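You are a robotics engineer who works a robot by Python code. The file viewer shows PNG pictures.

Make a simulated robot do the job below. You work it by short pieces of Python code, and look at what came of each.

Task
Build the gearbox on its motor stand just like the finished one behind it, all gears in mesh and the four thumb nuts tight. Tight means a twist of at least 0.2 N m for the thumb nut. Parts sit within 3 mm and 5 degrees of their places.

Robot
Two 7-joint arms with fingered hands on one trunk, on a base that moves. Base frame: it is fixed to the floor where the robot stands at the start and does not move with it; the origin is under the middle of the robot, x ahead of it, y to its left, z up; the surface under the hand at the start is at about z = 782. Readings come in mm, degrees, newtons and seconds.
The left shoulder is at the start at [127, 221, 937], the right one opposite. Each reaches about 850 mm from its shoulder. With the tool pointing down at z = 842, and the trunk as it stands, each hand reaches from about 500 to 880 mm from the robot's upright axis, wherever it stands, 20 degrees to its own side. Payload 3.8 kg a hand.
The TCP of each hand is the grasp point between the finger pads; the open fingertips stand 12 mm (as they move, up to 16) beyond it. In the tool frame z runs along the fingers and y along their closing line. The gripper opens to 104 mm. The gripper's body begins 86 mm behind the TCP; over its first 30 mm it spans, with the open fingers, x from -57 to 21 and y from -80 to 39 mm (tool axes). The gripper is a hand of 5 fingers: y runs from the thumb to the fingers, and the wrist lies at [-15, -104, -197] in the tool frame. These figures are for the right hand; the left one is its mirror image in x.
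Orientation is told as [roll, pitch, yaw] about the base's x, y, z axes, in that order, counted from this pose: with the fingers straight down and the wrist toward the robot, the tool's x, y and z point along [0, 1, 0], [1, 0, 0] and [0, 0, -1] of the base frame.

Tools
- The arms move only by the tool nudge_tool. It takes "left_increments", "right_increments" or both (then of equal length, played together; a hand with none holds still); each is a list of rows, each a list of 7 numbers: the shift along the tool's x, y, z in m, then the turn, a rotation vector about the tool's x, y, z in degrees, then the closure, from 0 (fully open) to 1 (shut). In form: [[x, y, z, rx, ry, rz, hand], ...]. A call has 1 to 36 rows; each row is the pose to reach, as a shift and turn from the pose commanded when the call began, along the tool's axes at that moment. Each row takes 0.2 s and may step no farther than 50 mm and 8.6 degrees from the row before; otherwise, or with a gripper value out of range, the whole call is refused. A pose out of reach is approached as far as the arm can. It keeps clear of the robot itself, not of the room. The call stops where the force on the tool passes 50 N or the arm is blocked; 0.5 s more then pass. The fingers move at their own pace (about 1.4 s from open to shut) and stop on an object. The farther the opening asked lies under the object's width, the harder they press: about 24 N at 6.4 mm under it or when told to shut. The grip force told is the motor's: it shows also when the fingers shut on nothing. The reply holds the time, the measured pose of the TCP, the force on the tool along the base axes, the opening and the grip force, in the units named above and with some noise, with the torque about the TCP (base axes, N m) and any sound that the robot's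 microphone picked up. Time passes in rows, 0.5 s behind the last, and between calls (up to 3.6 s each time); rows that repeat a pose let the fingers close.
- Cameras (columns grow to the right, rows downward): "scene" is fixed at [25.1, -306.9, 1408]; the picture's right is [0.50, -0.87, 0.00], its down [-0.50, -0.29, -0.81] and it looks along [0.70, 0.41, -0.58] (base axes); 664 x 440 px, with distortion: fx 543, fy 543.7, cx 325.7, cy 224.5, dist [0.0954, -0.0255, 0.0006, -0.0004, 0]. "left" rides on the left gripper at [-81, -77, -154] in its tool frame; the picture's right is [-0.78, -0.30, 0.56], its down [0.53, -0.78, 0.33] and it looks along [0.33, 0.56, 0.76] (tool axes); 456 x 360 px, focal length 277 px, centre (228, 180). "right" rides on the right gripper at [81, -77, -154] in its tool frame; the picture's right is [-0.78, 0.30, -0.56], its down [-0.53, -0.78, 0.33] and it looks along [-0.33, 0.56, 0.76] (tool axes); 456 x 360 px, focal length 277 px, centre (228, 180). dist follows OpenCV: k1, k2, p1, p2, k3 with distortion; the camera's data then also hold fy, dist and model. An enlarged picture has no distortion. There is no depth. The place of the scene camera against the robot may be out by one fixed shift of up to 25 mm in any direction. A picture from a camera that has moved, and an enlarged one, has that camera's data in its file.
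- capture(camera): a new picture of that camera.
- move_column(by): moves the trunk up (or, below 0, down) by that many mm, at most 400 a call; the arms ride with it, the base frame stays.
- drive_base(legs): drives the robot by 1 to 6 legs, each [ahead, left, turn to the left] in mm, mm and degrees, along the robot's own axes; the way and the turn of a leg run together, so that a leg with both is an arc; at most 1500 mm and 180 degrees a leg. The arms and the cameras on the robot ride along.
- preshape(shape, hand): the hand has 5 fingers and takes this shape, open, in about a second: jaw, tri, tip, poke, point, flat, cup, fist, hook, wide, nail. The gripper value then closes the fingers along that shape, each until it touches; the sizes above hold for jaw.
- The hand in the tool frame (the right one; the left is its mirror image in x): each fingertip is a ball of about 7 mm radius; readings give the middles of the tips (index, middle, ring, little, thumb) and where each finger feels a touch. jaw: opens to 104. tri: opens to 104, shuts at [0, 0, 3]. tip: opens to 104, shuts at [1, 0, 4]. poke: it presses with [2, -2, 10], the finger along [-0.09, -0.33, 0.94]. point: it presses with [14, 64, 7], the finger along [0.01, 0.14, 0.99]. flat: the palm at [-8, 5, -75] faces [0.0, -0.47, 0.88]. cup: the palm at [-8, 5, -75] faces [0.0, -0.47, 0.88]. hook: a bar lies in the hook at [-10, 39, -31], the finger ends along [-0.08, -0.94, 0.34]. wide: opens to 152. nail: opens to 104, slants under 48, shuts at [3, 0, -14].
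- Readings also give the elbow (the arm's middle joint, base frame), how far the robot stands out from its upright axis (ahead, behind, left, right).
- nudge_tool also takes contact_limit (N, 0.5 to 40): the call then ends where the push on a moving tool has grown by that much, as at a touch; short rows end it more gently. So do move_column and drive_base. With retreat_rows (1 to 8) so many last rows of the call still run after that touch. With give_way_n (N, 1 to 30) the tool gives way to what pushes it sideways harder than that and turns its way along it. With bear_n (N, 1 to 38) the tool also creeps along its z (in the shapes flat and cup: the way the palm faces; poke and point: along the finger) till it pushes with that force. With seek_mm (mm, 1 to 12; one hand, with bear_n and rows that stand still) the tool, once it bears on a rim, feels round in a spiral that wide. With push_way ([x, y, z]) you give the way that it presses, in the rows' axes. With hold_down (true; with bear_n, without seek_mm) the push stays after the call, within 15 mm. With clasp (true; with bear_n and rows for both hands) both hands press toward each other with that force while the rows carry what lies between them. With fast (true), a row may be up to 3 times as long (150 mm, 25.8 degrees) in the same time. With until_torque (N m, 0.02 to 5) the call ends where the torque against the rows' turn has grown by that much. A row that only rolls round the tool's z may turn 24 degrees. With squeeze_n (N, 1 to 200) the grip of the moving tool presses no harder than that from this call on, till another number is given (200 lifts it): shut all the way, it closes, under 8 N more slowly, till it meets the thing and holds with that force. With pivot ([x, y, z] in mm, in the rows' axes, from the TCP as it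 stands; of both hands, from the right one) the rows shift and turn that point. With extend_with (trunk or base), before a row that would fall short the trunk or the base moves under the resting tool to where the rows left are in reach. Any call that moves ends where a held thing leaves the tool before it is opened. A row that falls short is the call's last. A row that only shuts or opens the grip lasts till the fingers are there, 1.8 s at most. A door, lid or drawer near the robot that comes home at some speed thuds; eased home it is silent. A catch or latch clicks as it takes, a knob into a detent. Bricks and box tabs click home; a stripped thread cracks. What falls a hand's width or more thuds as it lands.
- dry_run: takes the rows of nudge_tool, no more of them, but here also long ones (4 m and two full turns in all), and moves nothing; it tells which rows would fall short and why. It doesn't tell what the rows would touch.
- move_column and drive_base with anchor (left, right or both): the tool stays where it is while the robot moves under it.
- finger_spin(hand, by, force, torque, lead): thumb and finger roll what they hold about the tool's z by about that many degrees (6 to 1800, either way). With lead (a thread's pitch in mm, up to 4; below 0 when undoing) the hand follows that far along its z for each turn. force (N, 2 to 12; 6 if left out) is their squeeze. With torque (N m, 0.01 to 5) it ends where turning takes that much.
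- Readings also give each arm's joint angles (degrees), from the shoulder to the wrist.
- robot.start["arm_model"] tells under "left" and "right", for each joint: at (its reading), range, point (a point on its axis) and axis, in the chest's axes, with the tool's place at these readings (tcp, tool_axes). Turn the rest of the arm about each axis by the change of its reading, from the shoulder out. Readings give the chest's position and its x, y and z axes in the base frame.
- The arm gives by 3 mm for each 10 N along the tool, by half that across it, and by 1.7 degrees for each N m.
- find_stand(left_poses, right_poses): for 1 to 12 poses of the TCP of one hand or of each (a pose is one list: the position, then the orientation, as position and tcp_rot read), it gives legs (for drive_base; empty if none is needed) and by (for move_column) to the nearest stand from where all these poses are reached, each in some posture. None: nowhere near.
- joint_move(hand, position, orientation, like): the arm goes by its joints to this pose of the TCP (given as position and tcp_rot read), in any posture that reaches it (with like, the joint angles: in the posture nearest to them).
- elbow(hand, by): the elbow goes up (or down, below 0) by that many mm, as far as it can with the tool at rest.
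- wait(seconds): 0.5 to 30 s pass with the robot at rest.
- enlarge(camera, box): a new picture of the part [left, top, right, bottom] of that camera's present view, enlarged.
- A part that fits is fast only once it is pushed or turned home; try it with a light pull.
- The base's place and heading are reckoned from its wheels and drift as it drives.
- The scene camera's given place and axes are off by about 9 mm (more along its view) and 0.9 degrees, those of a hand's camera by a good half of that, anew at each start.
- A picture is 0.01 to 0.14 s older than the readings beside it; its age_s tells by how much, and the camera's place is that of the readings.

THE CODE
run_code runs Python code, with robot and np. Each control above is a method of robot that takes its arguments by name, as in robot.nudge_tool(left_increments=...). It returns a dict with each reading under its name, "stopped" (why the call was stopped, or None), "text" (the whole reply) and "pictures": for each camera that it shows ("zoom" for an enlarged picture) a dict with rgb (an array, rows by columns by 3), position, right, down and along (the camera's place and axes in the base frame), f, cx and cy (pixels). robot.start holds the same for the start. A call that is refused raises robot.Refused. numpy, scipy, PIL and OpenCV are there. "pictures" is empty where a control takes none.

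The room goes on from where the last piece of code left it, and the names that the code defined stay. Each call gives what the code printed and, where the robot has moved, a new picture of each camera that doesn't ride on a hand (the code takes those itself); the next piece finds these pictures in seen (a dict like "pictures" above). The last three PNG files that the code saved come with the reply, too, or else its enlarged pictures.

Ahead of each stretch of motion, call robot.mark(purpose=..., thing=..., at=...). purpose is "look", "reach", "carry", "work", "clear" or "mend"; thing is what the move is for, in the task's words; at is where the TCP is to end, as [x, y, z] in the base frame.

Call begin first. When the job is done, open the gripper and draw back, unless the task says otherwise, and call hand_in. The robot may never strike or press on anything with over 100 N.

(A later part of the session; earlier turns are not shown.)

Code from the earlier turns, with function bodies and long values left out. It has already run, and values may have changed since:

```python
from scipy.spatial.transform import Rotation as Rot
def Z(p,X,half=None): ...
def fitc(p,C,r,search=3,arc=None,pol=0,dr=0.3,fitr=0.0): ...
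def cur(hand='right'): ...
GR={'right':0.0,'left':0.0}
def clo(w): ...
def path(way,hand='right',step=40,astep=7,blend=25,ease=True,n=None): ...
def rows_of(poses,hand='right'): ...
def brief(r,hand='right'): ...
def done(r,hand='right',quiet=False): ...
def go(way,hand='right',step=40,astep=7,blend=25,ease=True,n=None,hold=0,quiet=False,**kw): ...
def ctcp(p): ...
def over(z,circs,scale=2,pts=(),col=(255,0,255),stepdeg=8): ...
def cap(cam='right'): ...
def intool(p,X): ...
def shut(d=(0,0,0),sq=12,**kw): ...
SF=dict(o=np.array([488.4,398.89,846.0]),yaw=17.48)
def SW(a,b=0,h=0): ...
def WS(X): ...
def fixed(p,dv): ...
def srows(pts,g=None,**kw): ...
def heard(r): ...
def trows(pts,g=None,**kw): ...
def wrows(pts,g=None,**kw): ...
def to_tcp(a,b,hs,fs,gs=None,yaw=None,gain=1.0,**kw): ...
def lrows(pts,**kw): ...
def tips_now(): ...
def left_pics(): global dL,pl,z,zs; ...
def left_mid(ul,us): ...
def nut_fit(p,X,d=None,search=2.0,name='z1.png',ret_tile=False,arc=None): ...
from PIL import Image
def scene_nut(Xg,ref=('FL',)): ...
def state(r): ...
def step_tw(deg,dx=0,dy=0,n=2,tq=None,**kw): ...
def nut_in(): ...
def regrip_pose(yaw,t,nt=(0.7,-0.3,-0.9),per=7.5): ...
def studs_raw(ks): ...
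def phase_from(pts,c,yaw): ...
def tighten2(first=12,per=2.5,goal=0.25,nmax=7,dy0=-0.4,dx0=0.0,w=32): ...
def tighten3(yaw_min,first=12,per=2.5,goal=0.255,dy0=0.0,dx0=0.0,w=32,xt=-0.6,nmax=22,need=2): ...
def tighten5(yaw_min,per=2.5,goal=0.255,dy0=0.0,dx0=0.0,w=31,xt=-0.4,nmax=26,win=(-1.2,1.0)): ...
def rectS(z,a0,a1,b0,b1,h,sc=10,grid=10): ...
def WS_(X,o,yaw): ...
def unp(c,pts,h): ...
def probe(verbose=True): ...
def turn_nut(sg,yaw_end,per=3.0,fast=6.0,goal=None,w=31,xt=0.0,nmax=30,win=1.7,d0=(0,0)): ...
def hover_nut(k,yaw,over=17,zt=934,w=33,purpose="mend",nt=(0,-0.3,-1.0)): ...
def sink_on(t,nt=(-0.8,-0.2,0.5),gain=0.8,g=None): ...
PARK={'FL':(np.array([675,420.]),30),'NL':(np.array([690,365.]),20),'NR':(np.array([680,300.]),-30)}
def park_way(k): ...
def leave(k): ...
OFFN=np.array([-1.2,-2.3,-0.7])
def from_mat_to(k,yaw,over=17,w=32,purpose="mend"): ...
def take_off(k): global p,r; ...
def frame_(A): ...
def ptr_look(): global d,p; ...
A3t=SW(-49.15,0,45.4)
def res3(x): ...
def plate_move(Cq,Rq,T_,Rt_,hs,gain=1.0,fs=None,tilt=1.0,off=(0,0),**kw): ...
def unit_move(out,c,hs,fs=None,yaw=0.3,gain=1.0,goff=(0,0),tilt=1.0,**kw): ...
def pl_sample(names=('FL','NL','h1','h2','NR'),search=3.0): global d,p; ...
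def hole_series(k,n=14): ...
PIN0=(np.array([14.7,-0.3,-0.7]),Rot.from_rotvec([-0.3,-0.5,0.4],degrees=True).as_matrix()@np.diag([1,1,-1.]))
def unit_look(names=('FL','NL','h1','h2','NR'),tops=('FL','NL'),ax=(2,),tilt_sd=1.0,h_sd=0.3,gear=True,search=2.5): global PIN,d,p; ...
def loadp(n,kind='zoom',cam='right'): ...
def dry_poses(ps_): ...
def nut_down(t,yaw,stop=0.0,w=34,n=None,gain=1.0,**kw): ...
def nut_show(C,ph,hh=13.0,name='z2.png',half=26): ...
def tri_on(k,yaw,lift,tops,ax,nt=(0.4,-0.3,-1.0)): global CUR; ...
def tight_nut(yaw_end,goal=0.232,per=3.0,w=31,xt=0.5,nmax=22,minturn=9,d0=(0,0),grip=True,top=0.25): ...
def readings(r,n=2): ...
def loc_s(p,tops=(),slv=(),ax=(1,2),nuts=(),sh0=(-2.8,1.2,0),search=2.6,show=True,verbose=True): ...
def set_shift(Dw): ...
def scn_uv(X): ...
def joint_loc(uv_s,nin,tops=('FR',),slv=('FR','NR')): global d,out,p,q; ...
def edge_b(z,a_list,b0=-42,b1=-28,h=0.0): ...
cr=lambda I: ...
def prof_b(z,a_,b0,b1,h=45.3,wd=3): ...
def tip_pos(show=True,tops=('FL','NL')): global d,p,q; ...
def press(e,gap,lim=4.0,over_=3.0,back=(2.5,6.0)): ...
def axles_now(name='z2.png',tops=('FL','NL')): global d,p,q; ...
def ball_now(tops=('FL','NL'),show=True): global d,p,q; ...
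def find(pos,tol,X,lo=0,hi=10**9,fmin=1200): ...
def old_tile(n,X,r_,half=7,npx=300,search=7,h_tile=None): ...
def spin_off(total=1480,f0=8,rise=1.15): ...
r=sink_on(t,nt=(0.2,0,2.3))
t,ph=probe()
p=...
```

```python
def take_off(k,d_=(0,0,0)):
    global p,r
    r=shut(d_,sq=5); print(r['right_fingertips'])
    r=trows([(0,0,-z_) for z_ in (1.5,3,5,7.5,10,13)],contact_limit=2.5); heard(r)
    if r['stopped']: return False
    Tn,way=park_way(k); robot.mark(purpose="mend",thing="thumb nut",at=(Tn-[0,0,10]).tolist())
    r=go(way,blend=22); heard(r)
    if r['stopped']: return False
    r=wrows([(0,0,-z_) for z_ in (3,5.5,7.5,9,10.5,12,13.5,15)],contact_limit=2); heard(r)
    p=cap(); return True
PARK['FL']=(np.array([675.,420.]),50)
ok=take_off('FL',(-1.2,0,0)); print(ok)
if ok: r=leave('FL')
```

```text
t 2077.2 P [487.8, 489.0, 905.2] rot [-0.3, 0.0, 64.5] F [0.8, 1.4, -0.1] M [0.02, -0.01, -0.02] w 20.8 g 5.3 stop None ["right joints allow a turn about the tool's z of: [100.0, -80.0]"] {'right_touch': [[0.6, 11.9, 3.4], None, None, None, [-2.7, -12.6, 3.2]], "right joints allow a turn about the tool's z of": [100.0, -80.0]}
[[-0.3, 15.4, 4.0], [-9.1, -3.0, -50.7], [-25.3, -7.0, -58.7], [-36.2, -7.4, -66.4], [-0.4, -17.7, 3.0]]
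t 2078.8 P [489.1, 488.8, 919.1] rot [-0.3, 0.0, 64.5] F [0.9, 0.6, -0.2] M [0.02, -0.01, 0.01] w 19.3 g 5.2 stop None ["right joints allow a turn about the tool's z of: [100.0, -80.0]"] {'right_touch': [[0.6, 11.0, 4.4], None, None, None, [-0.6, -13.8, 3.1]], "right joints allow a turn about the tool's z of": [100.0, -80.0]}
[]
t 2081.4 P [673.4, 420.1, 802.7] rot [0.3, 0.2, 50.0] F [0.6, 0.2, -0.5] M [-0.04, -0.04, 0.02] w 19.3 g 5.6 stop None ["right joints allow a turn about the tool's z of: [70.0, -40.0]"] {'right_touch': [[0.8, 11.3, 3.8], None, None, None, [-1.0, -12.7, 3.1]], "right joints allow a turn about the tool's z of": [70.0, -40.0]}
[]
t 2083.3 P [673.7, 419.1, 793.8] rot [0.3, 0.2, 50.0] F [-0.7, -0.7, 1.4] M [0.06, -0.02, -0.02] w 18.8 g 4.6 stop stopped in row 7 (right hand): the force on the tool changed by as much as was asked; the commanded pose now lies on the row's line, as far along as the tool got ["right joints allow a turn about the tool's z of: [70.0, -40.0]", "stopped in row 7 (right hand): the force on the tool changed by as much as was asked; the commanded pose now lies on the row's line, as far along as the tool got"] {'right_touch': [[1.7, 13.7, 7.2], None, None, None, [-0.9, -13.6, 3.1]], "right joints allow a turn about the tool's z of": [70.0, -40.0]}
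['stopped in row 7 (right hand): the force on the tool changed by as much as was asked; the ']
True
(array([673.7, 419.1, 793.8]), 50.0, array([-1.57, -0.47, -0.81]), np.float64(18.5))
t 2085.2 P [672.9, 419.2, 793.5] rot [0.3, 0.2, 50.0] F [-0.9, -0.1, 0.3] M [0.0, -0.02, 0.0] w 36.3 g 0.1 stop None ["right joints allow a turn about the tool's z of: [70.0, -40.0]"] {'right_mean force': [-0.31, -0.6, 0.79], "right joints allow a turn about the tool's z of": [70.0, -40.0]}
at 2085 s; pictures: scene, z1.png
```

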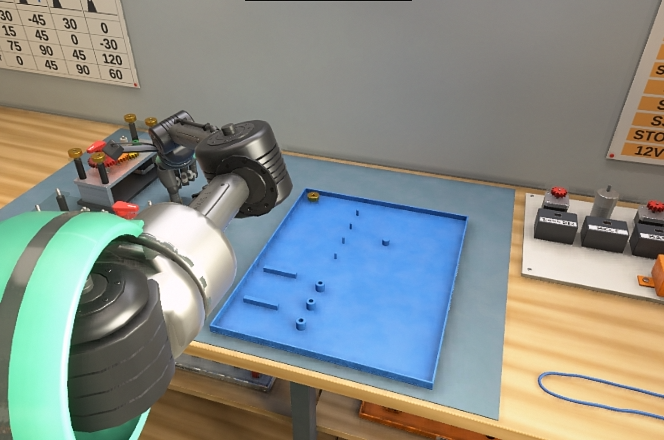

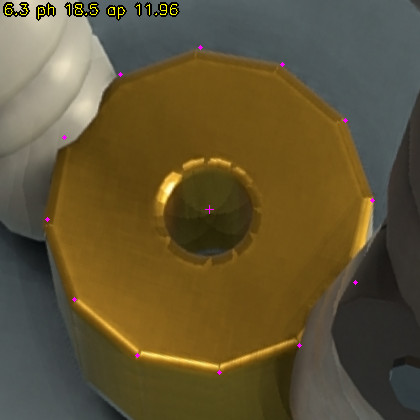

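```python
tgt=SW(-14.5,0.8,45.9)+OFFN; P0=cur()[0]
robot.mark(purpose='mend',thing='cover plate with red gear',at=[float(x) for x in tgt])
mid=P0+(tgt-P0)*0.25; mid[2]=932
r=go([(P0+[0,0,50],None,clo(40)),(mid,40,clo(60)),(tgt+[0,0,48],SF['yaw'],clo(90)),(tgt+[0,0,34],SF['yaw'],clo(90))],blend=20); heard(r)
r=done(robot.preshape(shape='tri',hand='right')); GR['right']=0.0
p=cap(); d=loc_s(p,tops=('FL','NL','NR'),slv=(),ax=(),sh0=(0,0,0),search=4); print('TCP',WS(ctcp(fixed(p,d))[0]))
r=to_tcp(-14.3,0.9,[76,69,62,57],[0.5,1],gs=[clo(75),clo(62)],yaw=SF['yaw']); heard(r)
p=cap(); d=loc_s(p,tops=('FL','NL','NR'),slv=(),ax=(),sh0=(0,0,0),search=4); print('TCP',WS(ctcp(fixed(p,d))[0]))
r=to_tcp(-14.3,0.9,[53,49,46.8,46.0],[0.5,1],gs=[clo(60),clo(58)],contact_limit=3); heard(r)
p=cap(); d=loc_s(p,tops=('FL','NL','NR'),slv=(),ax=(),sh0=(0,0,0),search=4); print('TCP',WS(ctcp(fixed(p,d))[0])); state(r)
```

```text
t 2087.9 P [493.0, 388.7, 925.2] rot [0.2, -0.1, 16.2] F [-0.2, 0.9, 0.3] M [0.0, 0.01, -0.03] w 94.1 g 0.0 stop None ["right joints allow a turn about the tool's z of: [120.0, -180.0]"] {"right joints allow a turn about the tool's z of": [120.0, -180.0]}
[]
t 2088.9 P [492.6, 388.9, 925.3] rot [0.2, 0.0, 16.3] F [-0.2, 0.2, -0.1] M [-0.01, -0.02, 0.0] w 101.3 g 0.1 stop None [] {}
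locate [ 0.07 -0.03  0.08  0.31 -0.21 -0.9 ] {'topFL': 0.06, 'topNL': 0.05, 'topNR': 0.02}
TCP [-13.01   3.13  80.84]
fix [-1.78 -1.86  0.  ] [ 0.02 -0.15 -0.69]
t 2091.1 P [489.7, 385.7, 902.2] rot [0.0, 0.0, 15.4] F [-0.8, 0.2, 0.3] M [-0.02, 0.02, 0.02] w 61.9 g 0.0 stop None ["right joints allow a turn about the tool's z of: [120.0, -190.0]"] {"right joints allow a turn about the tool's z of": [120.0, -190.0]}
[]
locate [ 0.    0.02  0.02 -0.46 -1.94  0.2 ] {'topFL': 0.06, 'topNL': 0.06, 'topNR': 0.01}
TCP [-14.65  -0.98  56.73]
fix [1.71 0.87 0.  ] [0. 0. 0.]
t 2093.4 P [491.5, 386.2, 890.8] rot [0.0, 0.0, 15.4] F [-0.3, -1.0, 0.0] M [0.0, 0.0, 0.0] w 58.8 g 0.1 stop None ["right joints allow a turn about the tool's z of: [120.0, -190.0]"] {"right joints allow a turn about the tool's z of": [120.0, -190.0]}
[]
locate [-0.07  0.03  0.11 -0.13 -0.68 -0.03] {'topFL': 0.03, 'topNL': 0.04, 'topNR': 0.01}
TCP [-14.83   1.14  45.77]
   yaw 15.4 Mz 0.00 F_tool [-0.88 -0.55  0.  ] g 0.1 tips [[8.9, 36.4, 4.6], [-8.8, 36.1, 3.6], [-0.2, -36.9, 3.2]] touch None
at 2094 s; pictures: scene, loc.png
```

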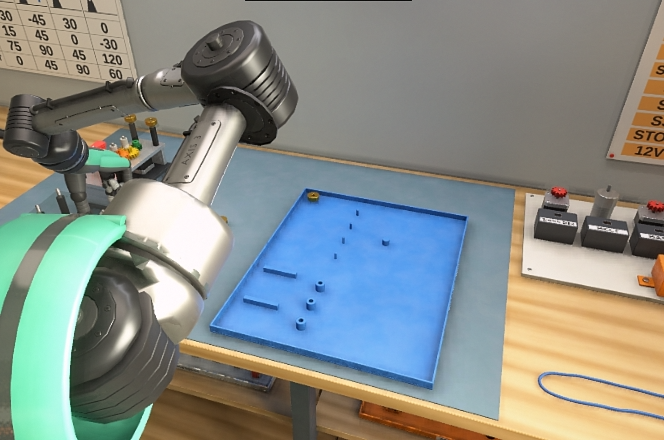

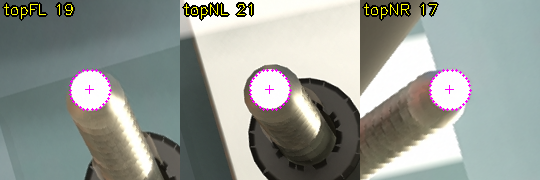

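```python
r=done(robot.nudge_tool(right_increments=[[0,0,0,0,0,-0.8,clo(54)],[0,0,0,0,0,-0.8,1.0]],squeeze_n=8)); GR['right']=1.0; heard(r); state(r)
p=cap(); d=loc_s(p,tops=('FL','NL','NR'),slv=(),ax=(),sh0=(0,0,0),search=4); T,Rt=ctcp(fixed(p,d)); print('TCP',WS(T))
if r.get('right_touch') and sum(x is not None for x in r['right_touch'])==3:
    r=srows([(0,0,1.5),(0,0,3),(0,0,5),(0,0,7),(0,0,9)],contact_limit=4); heard(r); state(r)
    PIN0=(np.array([15.0,-0.4,0.5]),PIN0[1])
    out,ph,c=unit_look(tops=('FL','NL','NR'),ax=(),h_sd=1.0,search=2.0)
```

```text
t 2097.4 P [492.0, 386.6, 891.0] rot [0.1, 0.0, 16.3] F [0.3, 0.0, 0.3] M [0.0, -0.01, -0.03] w 44.8 g 8.4 stop None ["right joints allow a turn about the tool's z of: [120.0, -190.0]"] {'right_touch': [[8.6, 23.8, 4.2], [-8.9, 23.7, 4.0], None, None, [-0.3, -25.8, 2.9]], "right joints allow a turn about the tool's z of": [120.0, -190.0]}
[]
   yaw 16.3 Mz -0.03 F_tool [-0.08  0.29 -0.3 ] g 8.4 tips [[9.6, 29.3, 3.8], [-8.9, 29.2, 2.9], [1.0, -30.3, 3.5]] touch [[8.6, 23.8, 4.2], [-8.9, 23.7, 4.0], None, None, [-0.3, -25.8, 2.9]]
locate [-0.09  0.06  0.03  0.76 -0.58  0.89] {'topFL': 0.04, 'topNL': 0.05, 'topNR': 0.01}
TCP [-14.39   1.55  45.25]
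t 2099.5 P [493.3, 384.9, 899.0] rot [0.0, -0.1, 16.3] F [-0.7, 0.0, -1.1] M [0.0, 0.0, 0.01] w 42.8 g 8.5 stop None ["right joints allow a turn about the tool's z of: [120.0, -180.0]"] {'right_touch': [[9.2, 23.1, 4.5], [-9.2, 22.6, 4.4], None, None, [-0.6, -26.5, 2.8]], "right joints allow a turn about the tool's z of": [120.0, -180.0]}
[]
   yaw 16.3 Mz 0.01 F_tool [ 0.2  -0.67  1.1 ] g 8.5 tips [[9.3, 27.8, 4.5], [-9.7, 28.1, 3.7], [0.0, -30.5, 2.9]] touch [[9.2, 23.1, 4.5], [-9.2, 22.6, 4.4], None, None, [-0.6, -26.5, 2.8]]
locate [-0.09  0.06  0.01  0.83 -0.57 -0.32] {'topFL': 0.06, 'topNL': 0.06, 'topNR': 0.02}
plate moved [-0.84 -0.7   0.21  0.97  0.65 -0.1 ] {'FL': 0.05, 'NL': 0.02, 'h1': 0.05, 'h2': 0.76, 'NR': 0.04} yaw 16.15 slope along a 0.54 b -0.20
TCP [-15.17   1.85  54.14] in tool [14.57 -1.4   0.29] turn [0.05 0.61 0.5 ]
{'FL': [-0.59, 0.39, 49.54], 'NL': [-0.55, 0.39, 49.72], 'FR': [-0.58, 0.25, 47.94], 'NR': [-0.54, 0.25, 48.12], 'h1': [-0.57, 0.33, 49.02], 'h2': [-0.56, 0.31, 48.71], 'big': [-0.56, 0.28, 48.37]}
26 n 107 centre [-49.85   0.7   35.27] phase 1.72 half widths {np.float64(-1.0): np.float64(1.47), np.float64(-0.5): np.float64(1.35), np.float64(0.0): np.float64(1.24), np.float64(0.5): np.float64(1.07), np.float64(1.0): np.float64(0.82)} mad 0.034
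gear in plate [-49.41   0.47 -18.1 ]
at 2102 s; pictures: scene, loc.png, pl.png, z2.png
```

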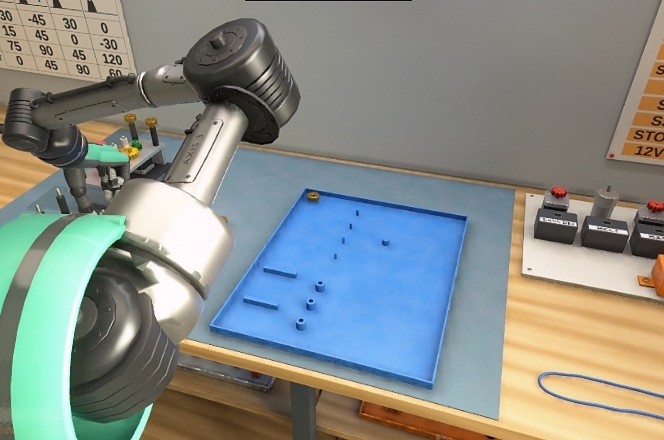

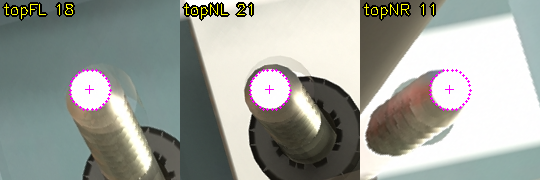

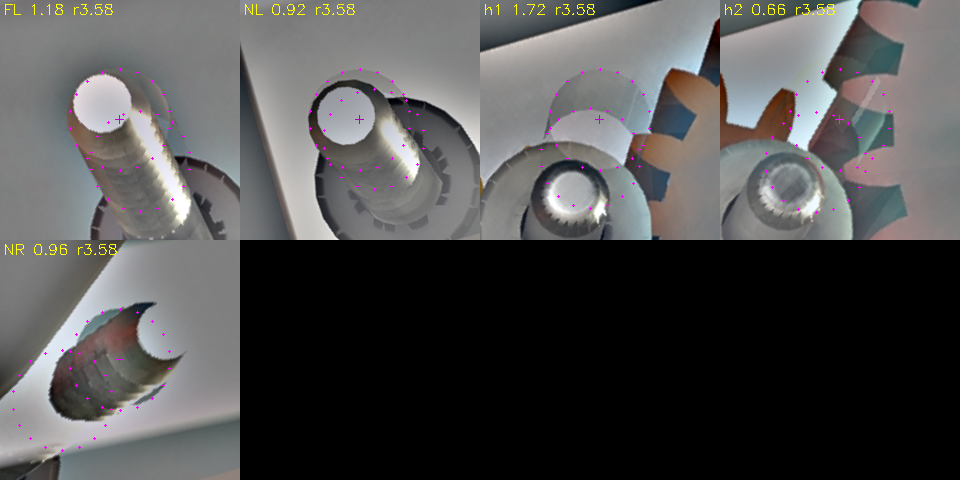

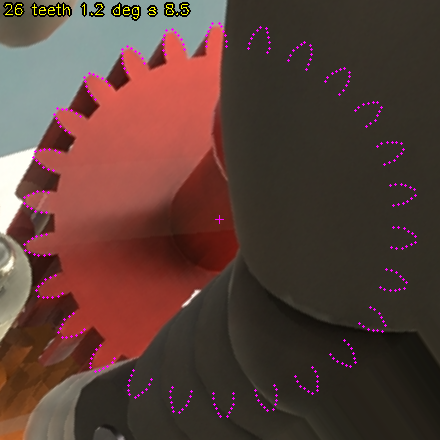

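```python
PIN0=(np.array([14.6,-1.4,0.4]),Rot.from_rotvec([0,0.2,0.5],degrees=True).as_matrix()@np.diag([1,1,-1.]))
r=srows([(0.3,-0.1,3),(0.5,-0.2,6),(0.5,-0.3,10),(0.5,-0.4,15),(0.5,-0.4,21),(0.5,-0.4,27),(0.5,-0.4,33),(0.5,-0.4,38),(-2,-0.4,41),(-7,0,41.5),(-12,0,41.5),(-17,0,41.5),(-22,0,41.5)],contact_limit=3); heard(r); state(r)
p=cap(); d=loc_s(p,tops=('FL','NL'),slv=(),ax=(),sh0=(0,0,0),search=4); print('TCP',WS(ctcp(fixed(p,d))[0]))
z=fixed(Z(p,SW(-14,0,30),half=62),d)
im=over(z,[(SW(a_,0,45.4),2.0) for a_ in (20.88,-13.12,-49.15)],stepdeg=20)
Image.fromarray(im).save('z2.png')
for nm,a_ in (('ax1',20.88),('ax2',-13.12),('ax3',-49.15)):
    X=SW(a_,0,45.4); z=fixed(Z(p,X),d); C,rr,s_=fitc(z,X,1.85,search=2,pol=-1 if nm!='ax3' else 0); print(nm,WS(C)-[a_,0,45.4],s_)
```

```text
t 2106.8 P [498.5, 365.3, 941.5] rot [0.1, -0.1, 16.3] F [0.4, -0.1, -1.1] M [0.01, -0.02, 0.0] w 42.8 g 8.2 stop None ["right joints allow a turn about the tool's z of: [120.0, -190.0]"] {'right_touch': [[8.2, 23.2, 4.1], [-9.4, 23.0, 3.8], None, None, [0.1, -27.1, 2.9]], "right joints allow a turn about the tool's z of": [120.0, -190.0]}
[]
   yaw 16.3 Mz 0.00 F_tool [-0.21  0.35  1.1 ] g 8.2 tips [[9.3, 27.8, 4.5], [-9.7, 28.1, 3.7], [0.0, -30.5, 2.9]] touch [[8.2, 23.2, 4.1], [-9.4, 23.0, 3.8], None, None, [0.1, -27.1, 2.9]]
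locate [-0.08  0.07  0.12  0.96 -0.59  0.37] {'topFL': 0.05, 'topNL': 0.05}
TCP [-36.75   1.17  95.8 ]
ax1 [ 0.5  -0.14 -0.  ] 18.392616
ax2 [-1.14 -0.19 -0.  ] 15.209499
ax3 [-1.59  0.17 -0.  ] 9.857051
at 2108 s; pictures: scene, loc.png, z2.png
```

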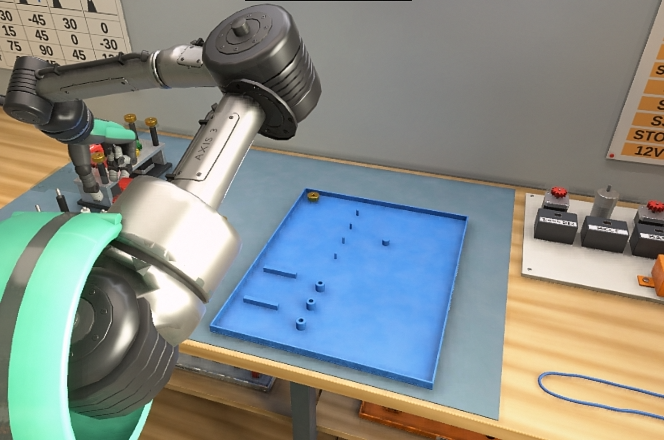

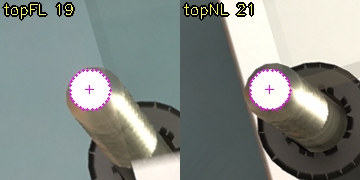

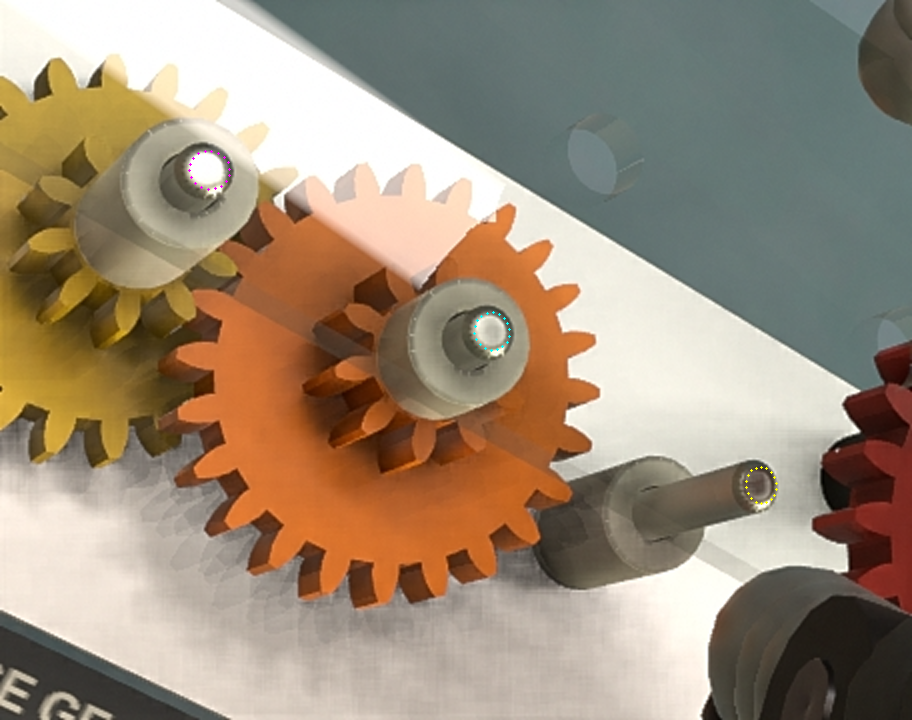

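```python
n=15; DL=np.array([1.8,4.2,1.1])
psR=path([(np.array([567,143,941.]),None,1.0)],'right',n=11,blend=10); psR+=[psR[-1]]*(n-11)
Lh=np.array([A3t[0]-1.6,A3t[1]-2.2,0])
psL=path([(np.array([330,570,1020.]),24,clo(60)),(Lh+[-8,12,950],SF['yaw'],clo(19)),(Lh+[0,0,925],SF['yaw'],clo(19))],'left',n=n,blend=40)
psL+=[(Lh+[0,0,912],psL[-1][1],clo(19)),(Lh+[0,0,903],psL[-1][1],clo(19))]; psR+=[psR[-1]]*2
rR=rows_of(psR,'right'); rL=rows_of(psL,'left')
robot.mark(purpose='mend',thing='axle of the red gear',at=[float(x) for x in Lh+[0,0,885]])
r=done(robot.nudge_tool(left_increments=rL,right_increments=rR)); GR['left']=rL[-1][6]; brief(r,'left'); print(r['left_fingertips'])
tipsL=np.array(r['left_fingertips'])[[0,4]]
left_pics(); print(tips_now())
```

```text
t 2112.2 P [567.3, 143.2, 942.6] rot [0.1, 0.0, 16.3] F [0.6, -0.8, -0.4] M [-0.03, 0.01, -0.01] w 42.8 g 7.9 stop None ["left joints allow a turn about the tool's z of: [150.0, -130.0]", "right joints allow a turn about the tool's z of: [120.0, -220.0]"] {'right_touch': [[9.4, 22.8, 4.7], [-7.8, 22.6, 3.7], None, None, [1.3, -27.0, 2.9]], "right joints allow a turn about the tool's z of": [120.0, -220.0]}
t 2112.2 P [501.4, 352.8, 901.7] rot [0.1, 0.0, 16.2] F [0.2, -0.6, 0.4] M [0.03, -0.02, 0.0] w 17.6 g 0.1 stop None ["left joints allow a turn about the tool's z of: [150.0, -130.0]", "right joints allow a turn about the tool's z of: [120.0, -220.0]"] {"left joints allow a turn about the tool's z of": [150.0, -130.0]}
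[[0.5, 16.2, 4.2], [8.3, -4.2, -46.5], [24.7, -6.4, -54.4], [35.8, -8.6, -61.1], [-0.2, -17.2, 3.4]]
left locate [ 0.    0.02  0.03 -0.28  0.46  0.23] [0.09 0.09]
left px [251.38 204.03]
left px [366.68 558.7 ]
scene px [502.28 337.4 ]
scene px [375.51 467.08]
[-48.3    0.83  53.36]
at 2112 s; pictures: scene, loc.png, z1.png, z2.png
```

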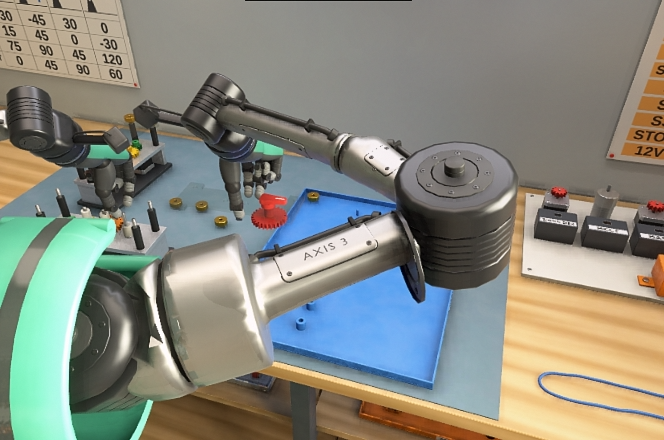

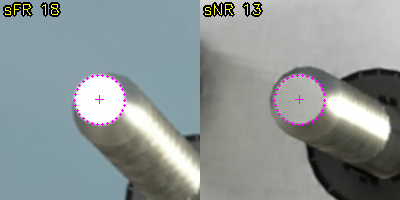

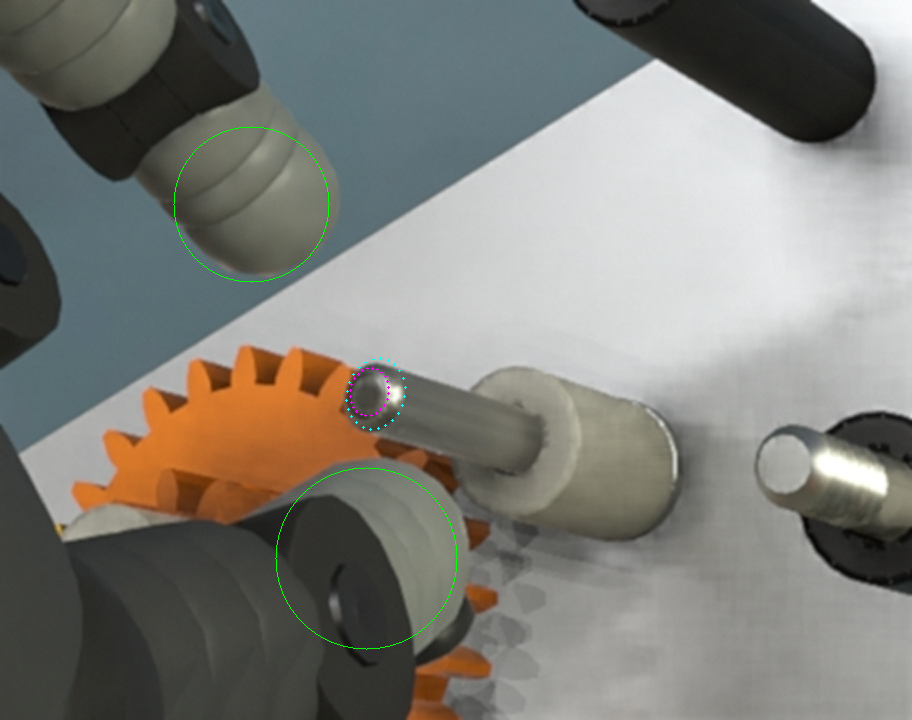

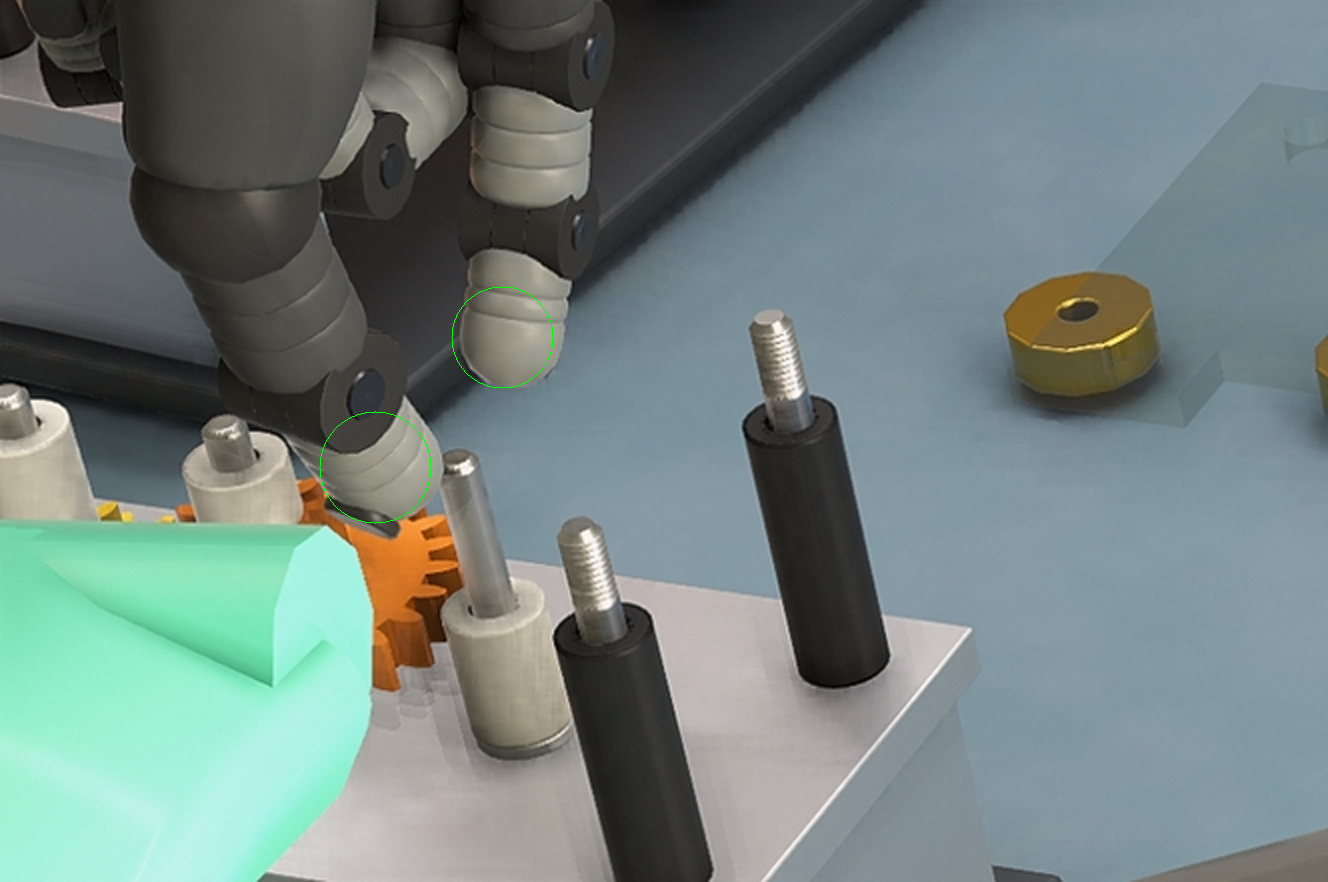

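```python
B=left_mid([(262,197),(378,551)],[(512,331),(385,463)])
DL=DL+(SW(*B)-SW(*tips_now()))
e=np.array([-49.15,0.15])-B[:2]; dz=36.8-B[2]; print(e,dz)
r=lrows([(e[0]*f,e[1]*f,dz*g_) for f,g_ in ((0.6,0.2),(1,0.5),(1,0.78),(1,0.93),(1,1))],contact_limit=3); heard(r)
tipsL=np.array(r['left_fingertips'])[[0,4]]; print(tipsL,tips_now())
left_pics()
```

```text
offset [1.83 2.09 2.56] middle [-50.34   0.27  54.82] [-0.24 -0.71 -0.23  0.47  0.22  0.34 -0.16 -0.13]
[ 1.19 -0.12] -18.02489702279179
t 2113.9 P [500.8, 354.3, 885.9] rot [0.1, 0.0, 16.2] F [0.2, 0.3, -0.2] M [-0.04, 0.03, -0.03] w 17.6 g 0.1 stop None ["left joints allow a turn about the tool's z of: [160.0, -130.0]"] {"left joints allow a turn about the tool's z of": [160.0, -130.0]}
[]
[[  0.5  16.2   4.2]
 [ -0.2 -17.2   3.4]] [-48.73   0.11  39.02]
left locate [-0.    0.01  0.03 -0.69  0.92  0.12] [0.08 0.09]
left px [255.05 176.26]
left px [372.8  533.28]
scene px [523.99 425.75]
scene px [398.95 556.98]
at 2114 s; pictures: scene, loc.png, z1.png, z2.png
```

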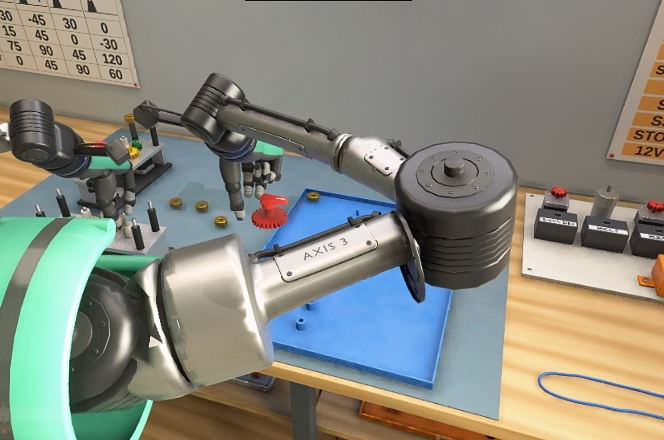

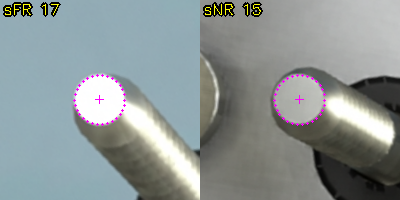

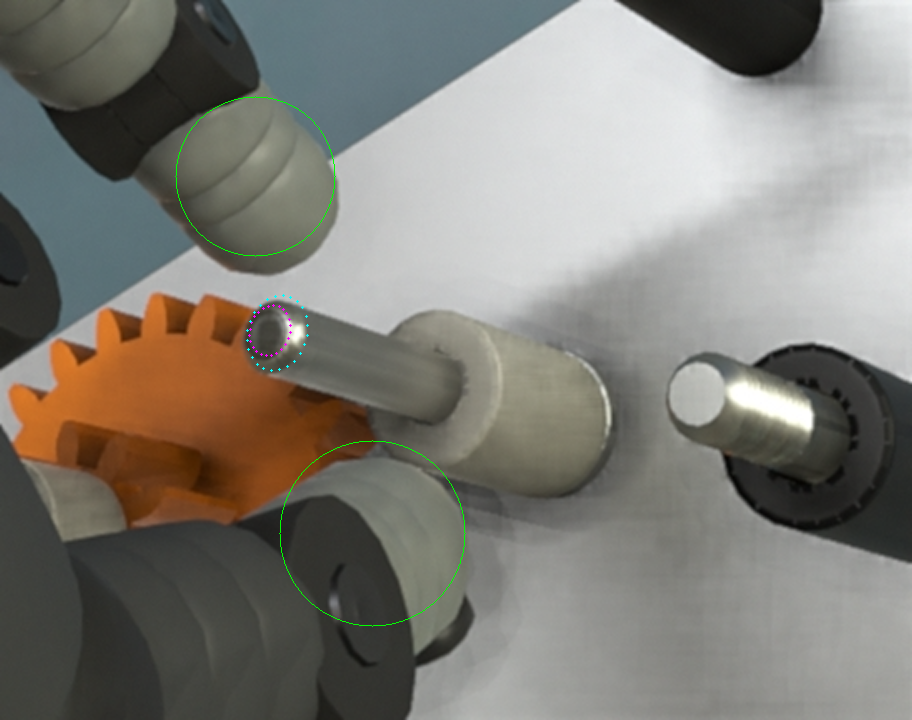

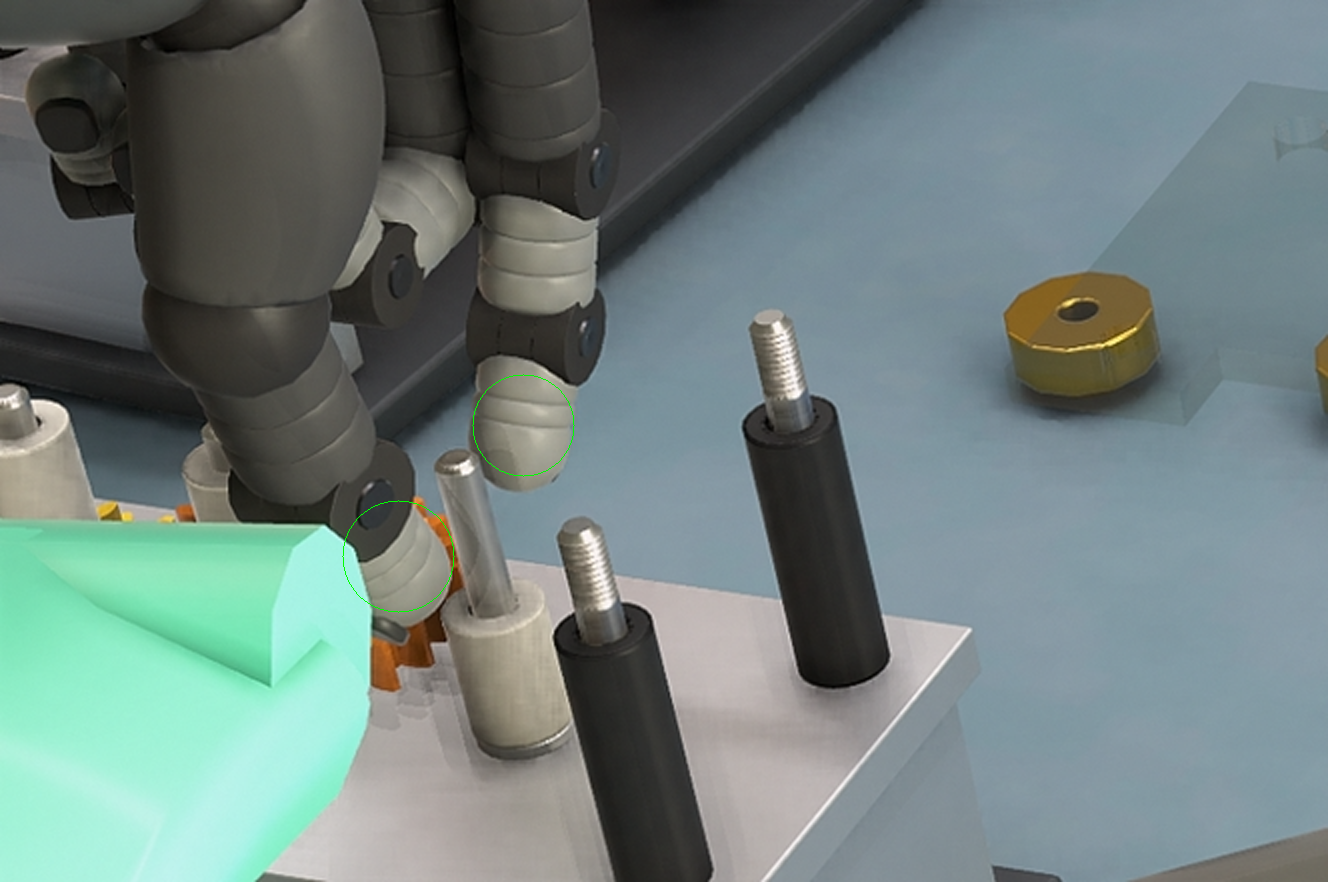

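```python
import inspect
left_pics()
B=left_mid([(262,197),(378,551)],[(521,441),(397,571)])
print(GR, tips_now())
```

```text
left locate [-0.    0.01  0.03 -0.69  0.92  0.12] [0.08 0.09]
left px [255.05 176.26]
left px [372.8  533.28]
scene px [523.99 425.75]
scene px [398.95 556.98]
offset [0.92 2.95 0.34] middle [-47.64  -0.52  36.8 ] [ 0.16 -0.71 -0.83 -0.19  0.56 -0.28 -1.12  0.23]
{'right': 1.0, 'left': 0.8173076923076923} [-48.73   0.11  39.02]
at 2114 s; pictures: loc.png, z1.png, z2.png
```

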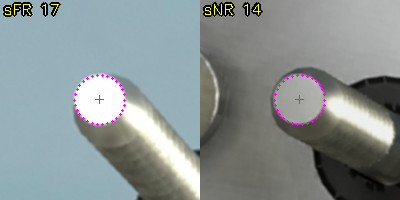

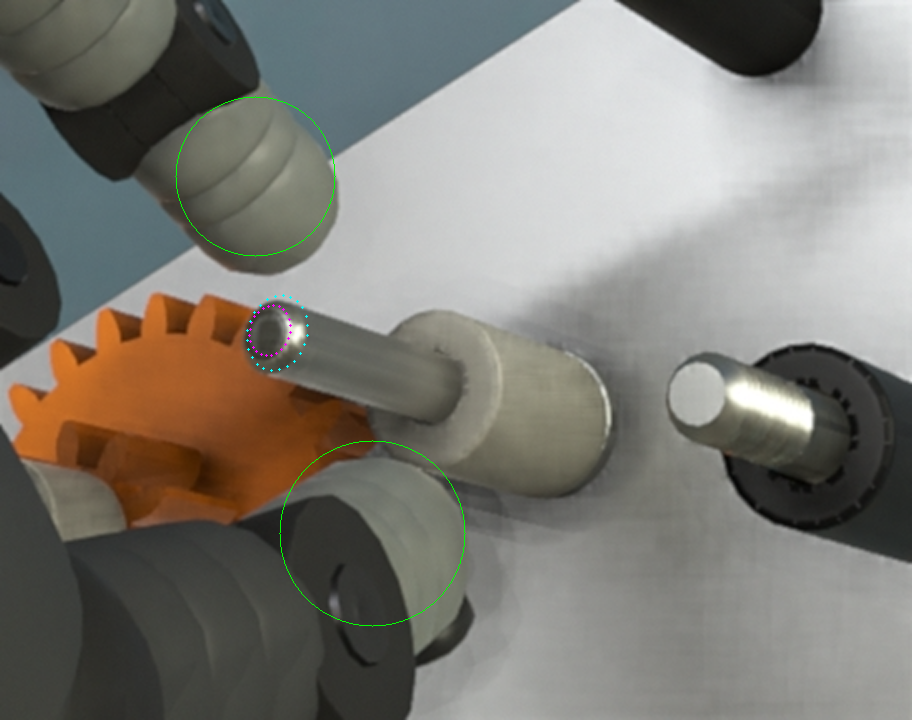

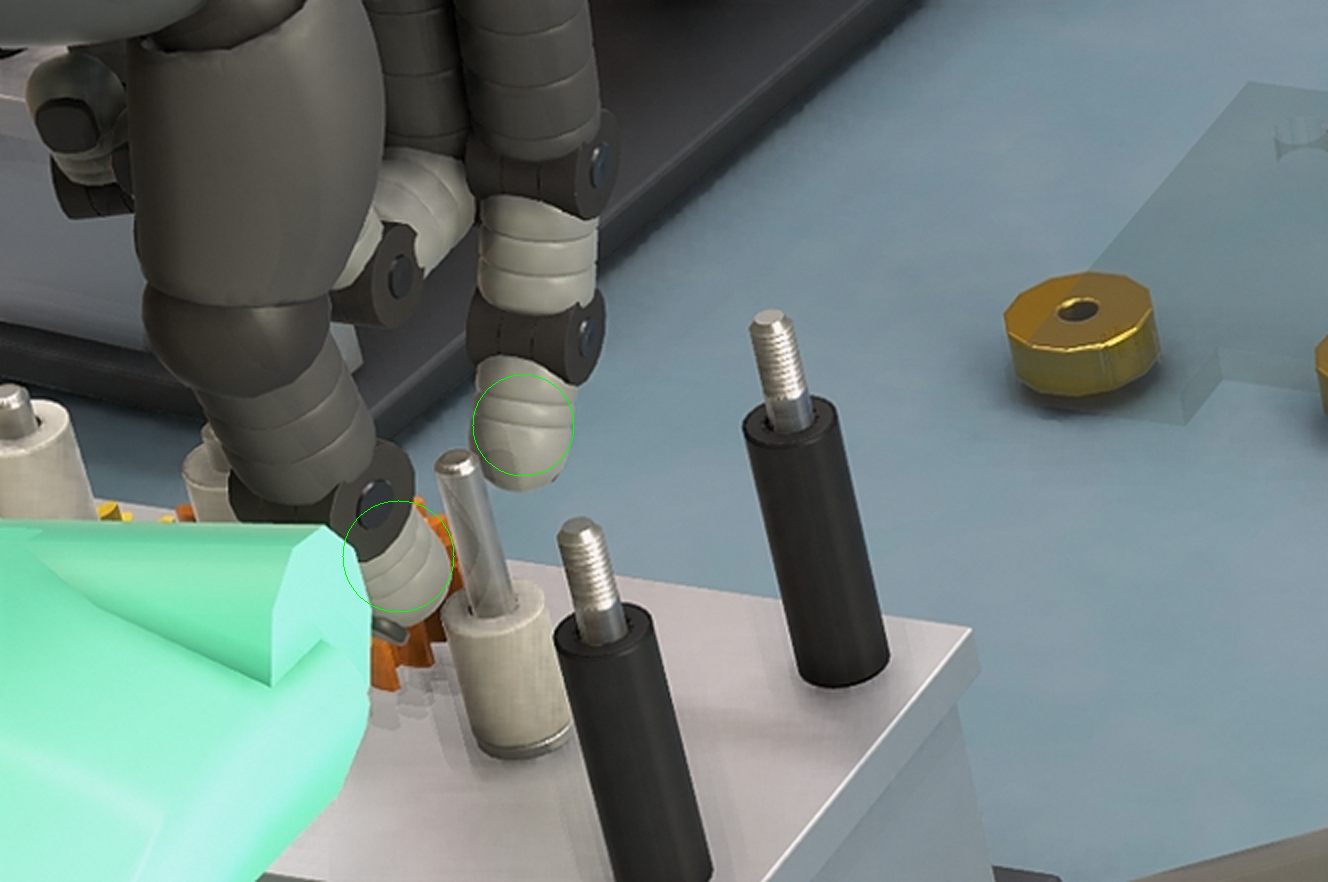

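```python
print(tipsL)
r=lrows([(-0.7,0.2,0),(-1.3,0.35,0)],contact_limit=3); heard(r)
left_pics()
```

```text
[[  0.5  16.2   4.2]
 [ -0.2 -17.2   3.4]]
t 2114.6 P [502.0, 353.6, 884.3] rot [0.1, 0.0, 16.2] F [-1.2, -0.2, 0.7] M [-0.03, -0.02, 0.02] w 17.6 g 0.0 stop None ["left joints allow a turn about the tool's z of: [150.0, -130.0]"] {"left joints allow a turn about the tool's z of": [150.0, -130.0]}
[]
left locate [ 0.   -0.    0.03 -1.32  0.49 -0.63] [0.07 0.08]
left px [266.64 178.31]
left px [384.82 532.81]
scene px [536.42 432.37]
scene px [411.96 563.58]
at 2115 s; pictures: scene, loc.png, z1.png, z2.png
```

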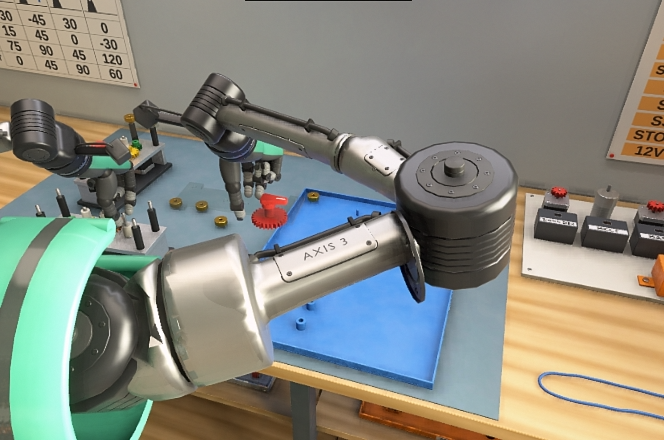

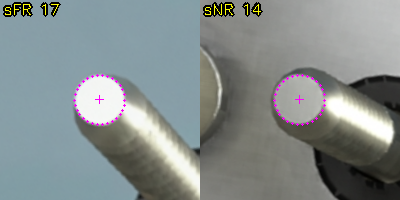

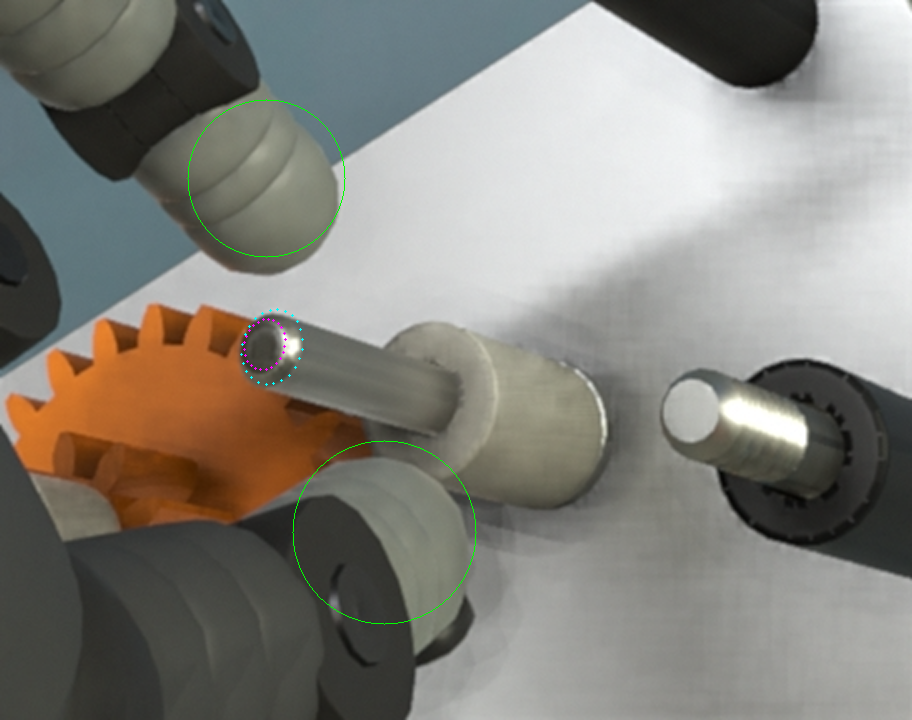

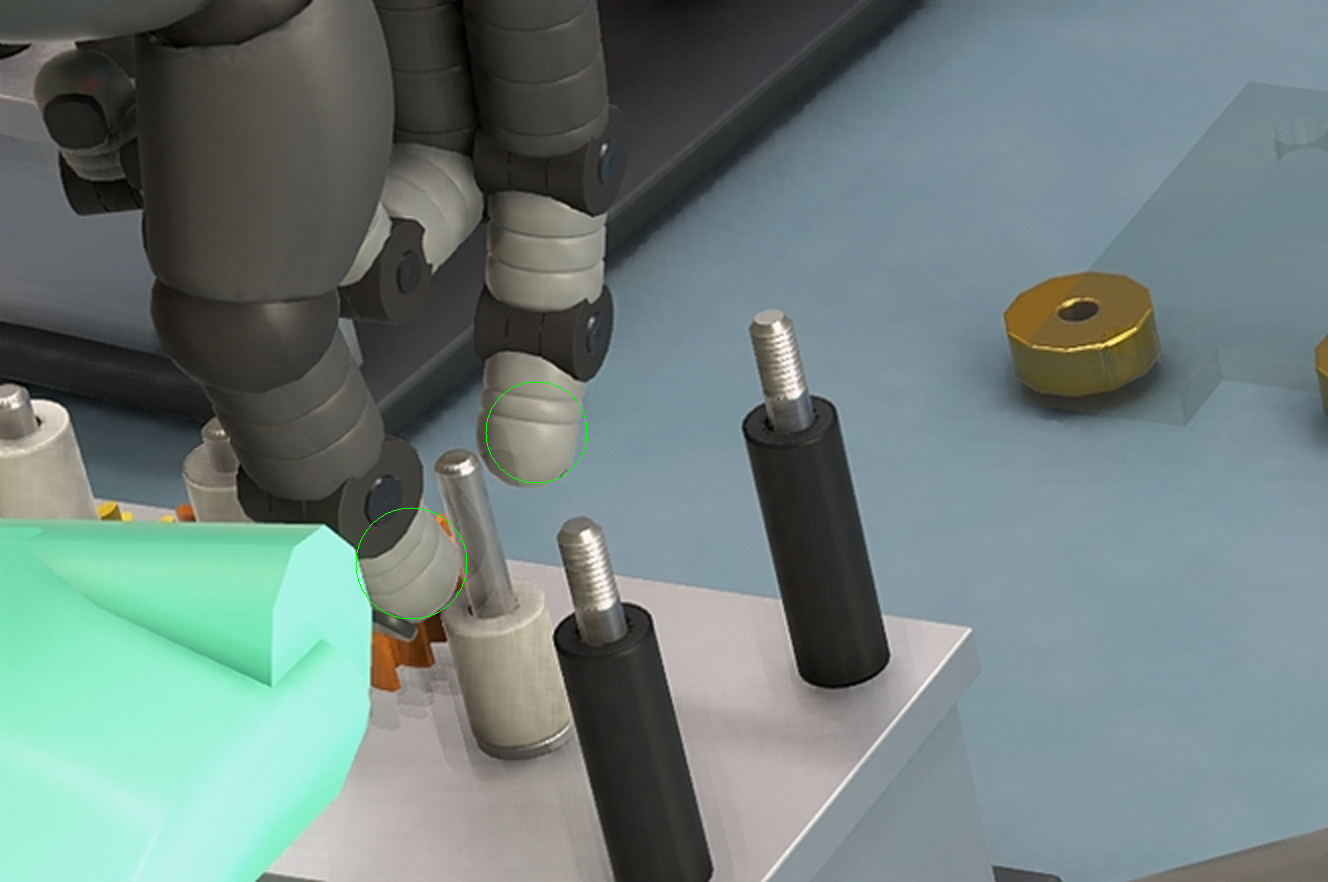

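```python
B=left_mid([(262,197),(378,551)],[(529,437),(405,566)])
```

```text
offset [0.57 2.74 2.46] middle [-48.76   0.04  37.32] [ 0.02 -0.79 -0.69 -0.25  0.51 -0.09 -0.91  0.41]
at 2115 s; pictures: none, as the robot has not moved
```

```python
r=robot.nudge_tool(left_increments=[[0,0,0,0,0,0,1.0]],squeeze_n=6); GR['left']=1.0; done(r,'left'); heard(r)
print(r['left_fingertips'], r.get('left_touch'))
left_pics()
```

```text
t 2116.1 P [502.0, 353.5, 884.8] rot [0.0, 0.0, 16.2] F [-0.4, -0.5, 0.4] M [0.04, -0.02, 0.01] w 1.9 g 6.2 stop None ["left joints allow a turn about the tool's z of: [150.0, -130.0]"] {'left_mean force': [0.01, -0.17, 0.26], 'left_touch': [[-0.8, 2.6, 4.1], None, None, None, [0.1, -2.7, 3.2]], "left joints allow a turn about the tool's z of": [150.0, -130.0]}
['right_mean force: [0.01, -0.13, -0.98]']
[[-1.5, 6.9, 4.1], [9.0, -3.4, -52.3], [25.1, -7.0, -60.4], [36.2, -6.7, -66.0], [-0.1, -9.1, 3.2]] [[-0.8, 2.6, 4.1], None, None, None, [0.1, -2.7, 3.2]]
left locate [ 0.01 -0.    0.03 -1.32  0.45 -0.61] [0.08 0.09]
left px [266.96 178.28]
left px [385.02 532.58]
scene px [536.24 429.64]
scene px [411.72 560.81]
at 2116 s; pictures: scene, loc.png, z1.png, z2.png
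```

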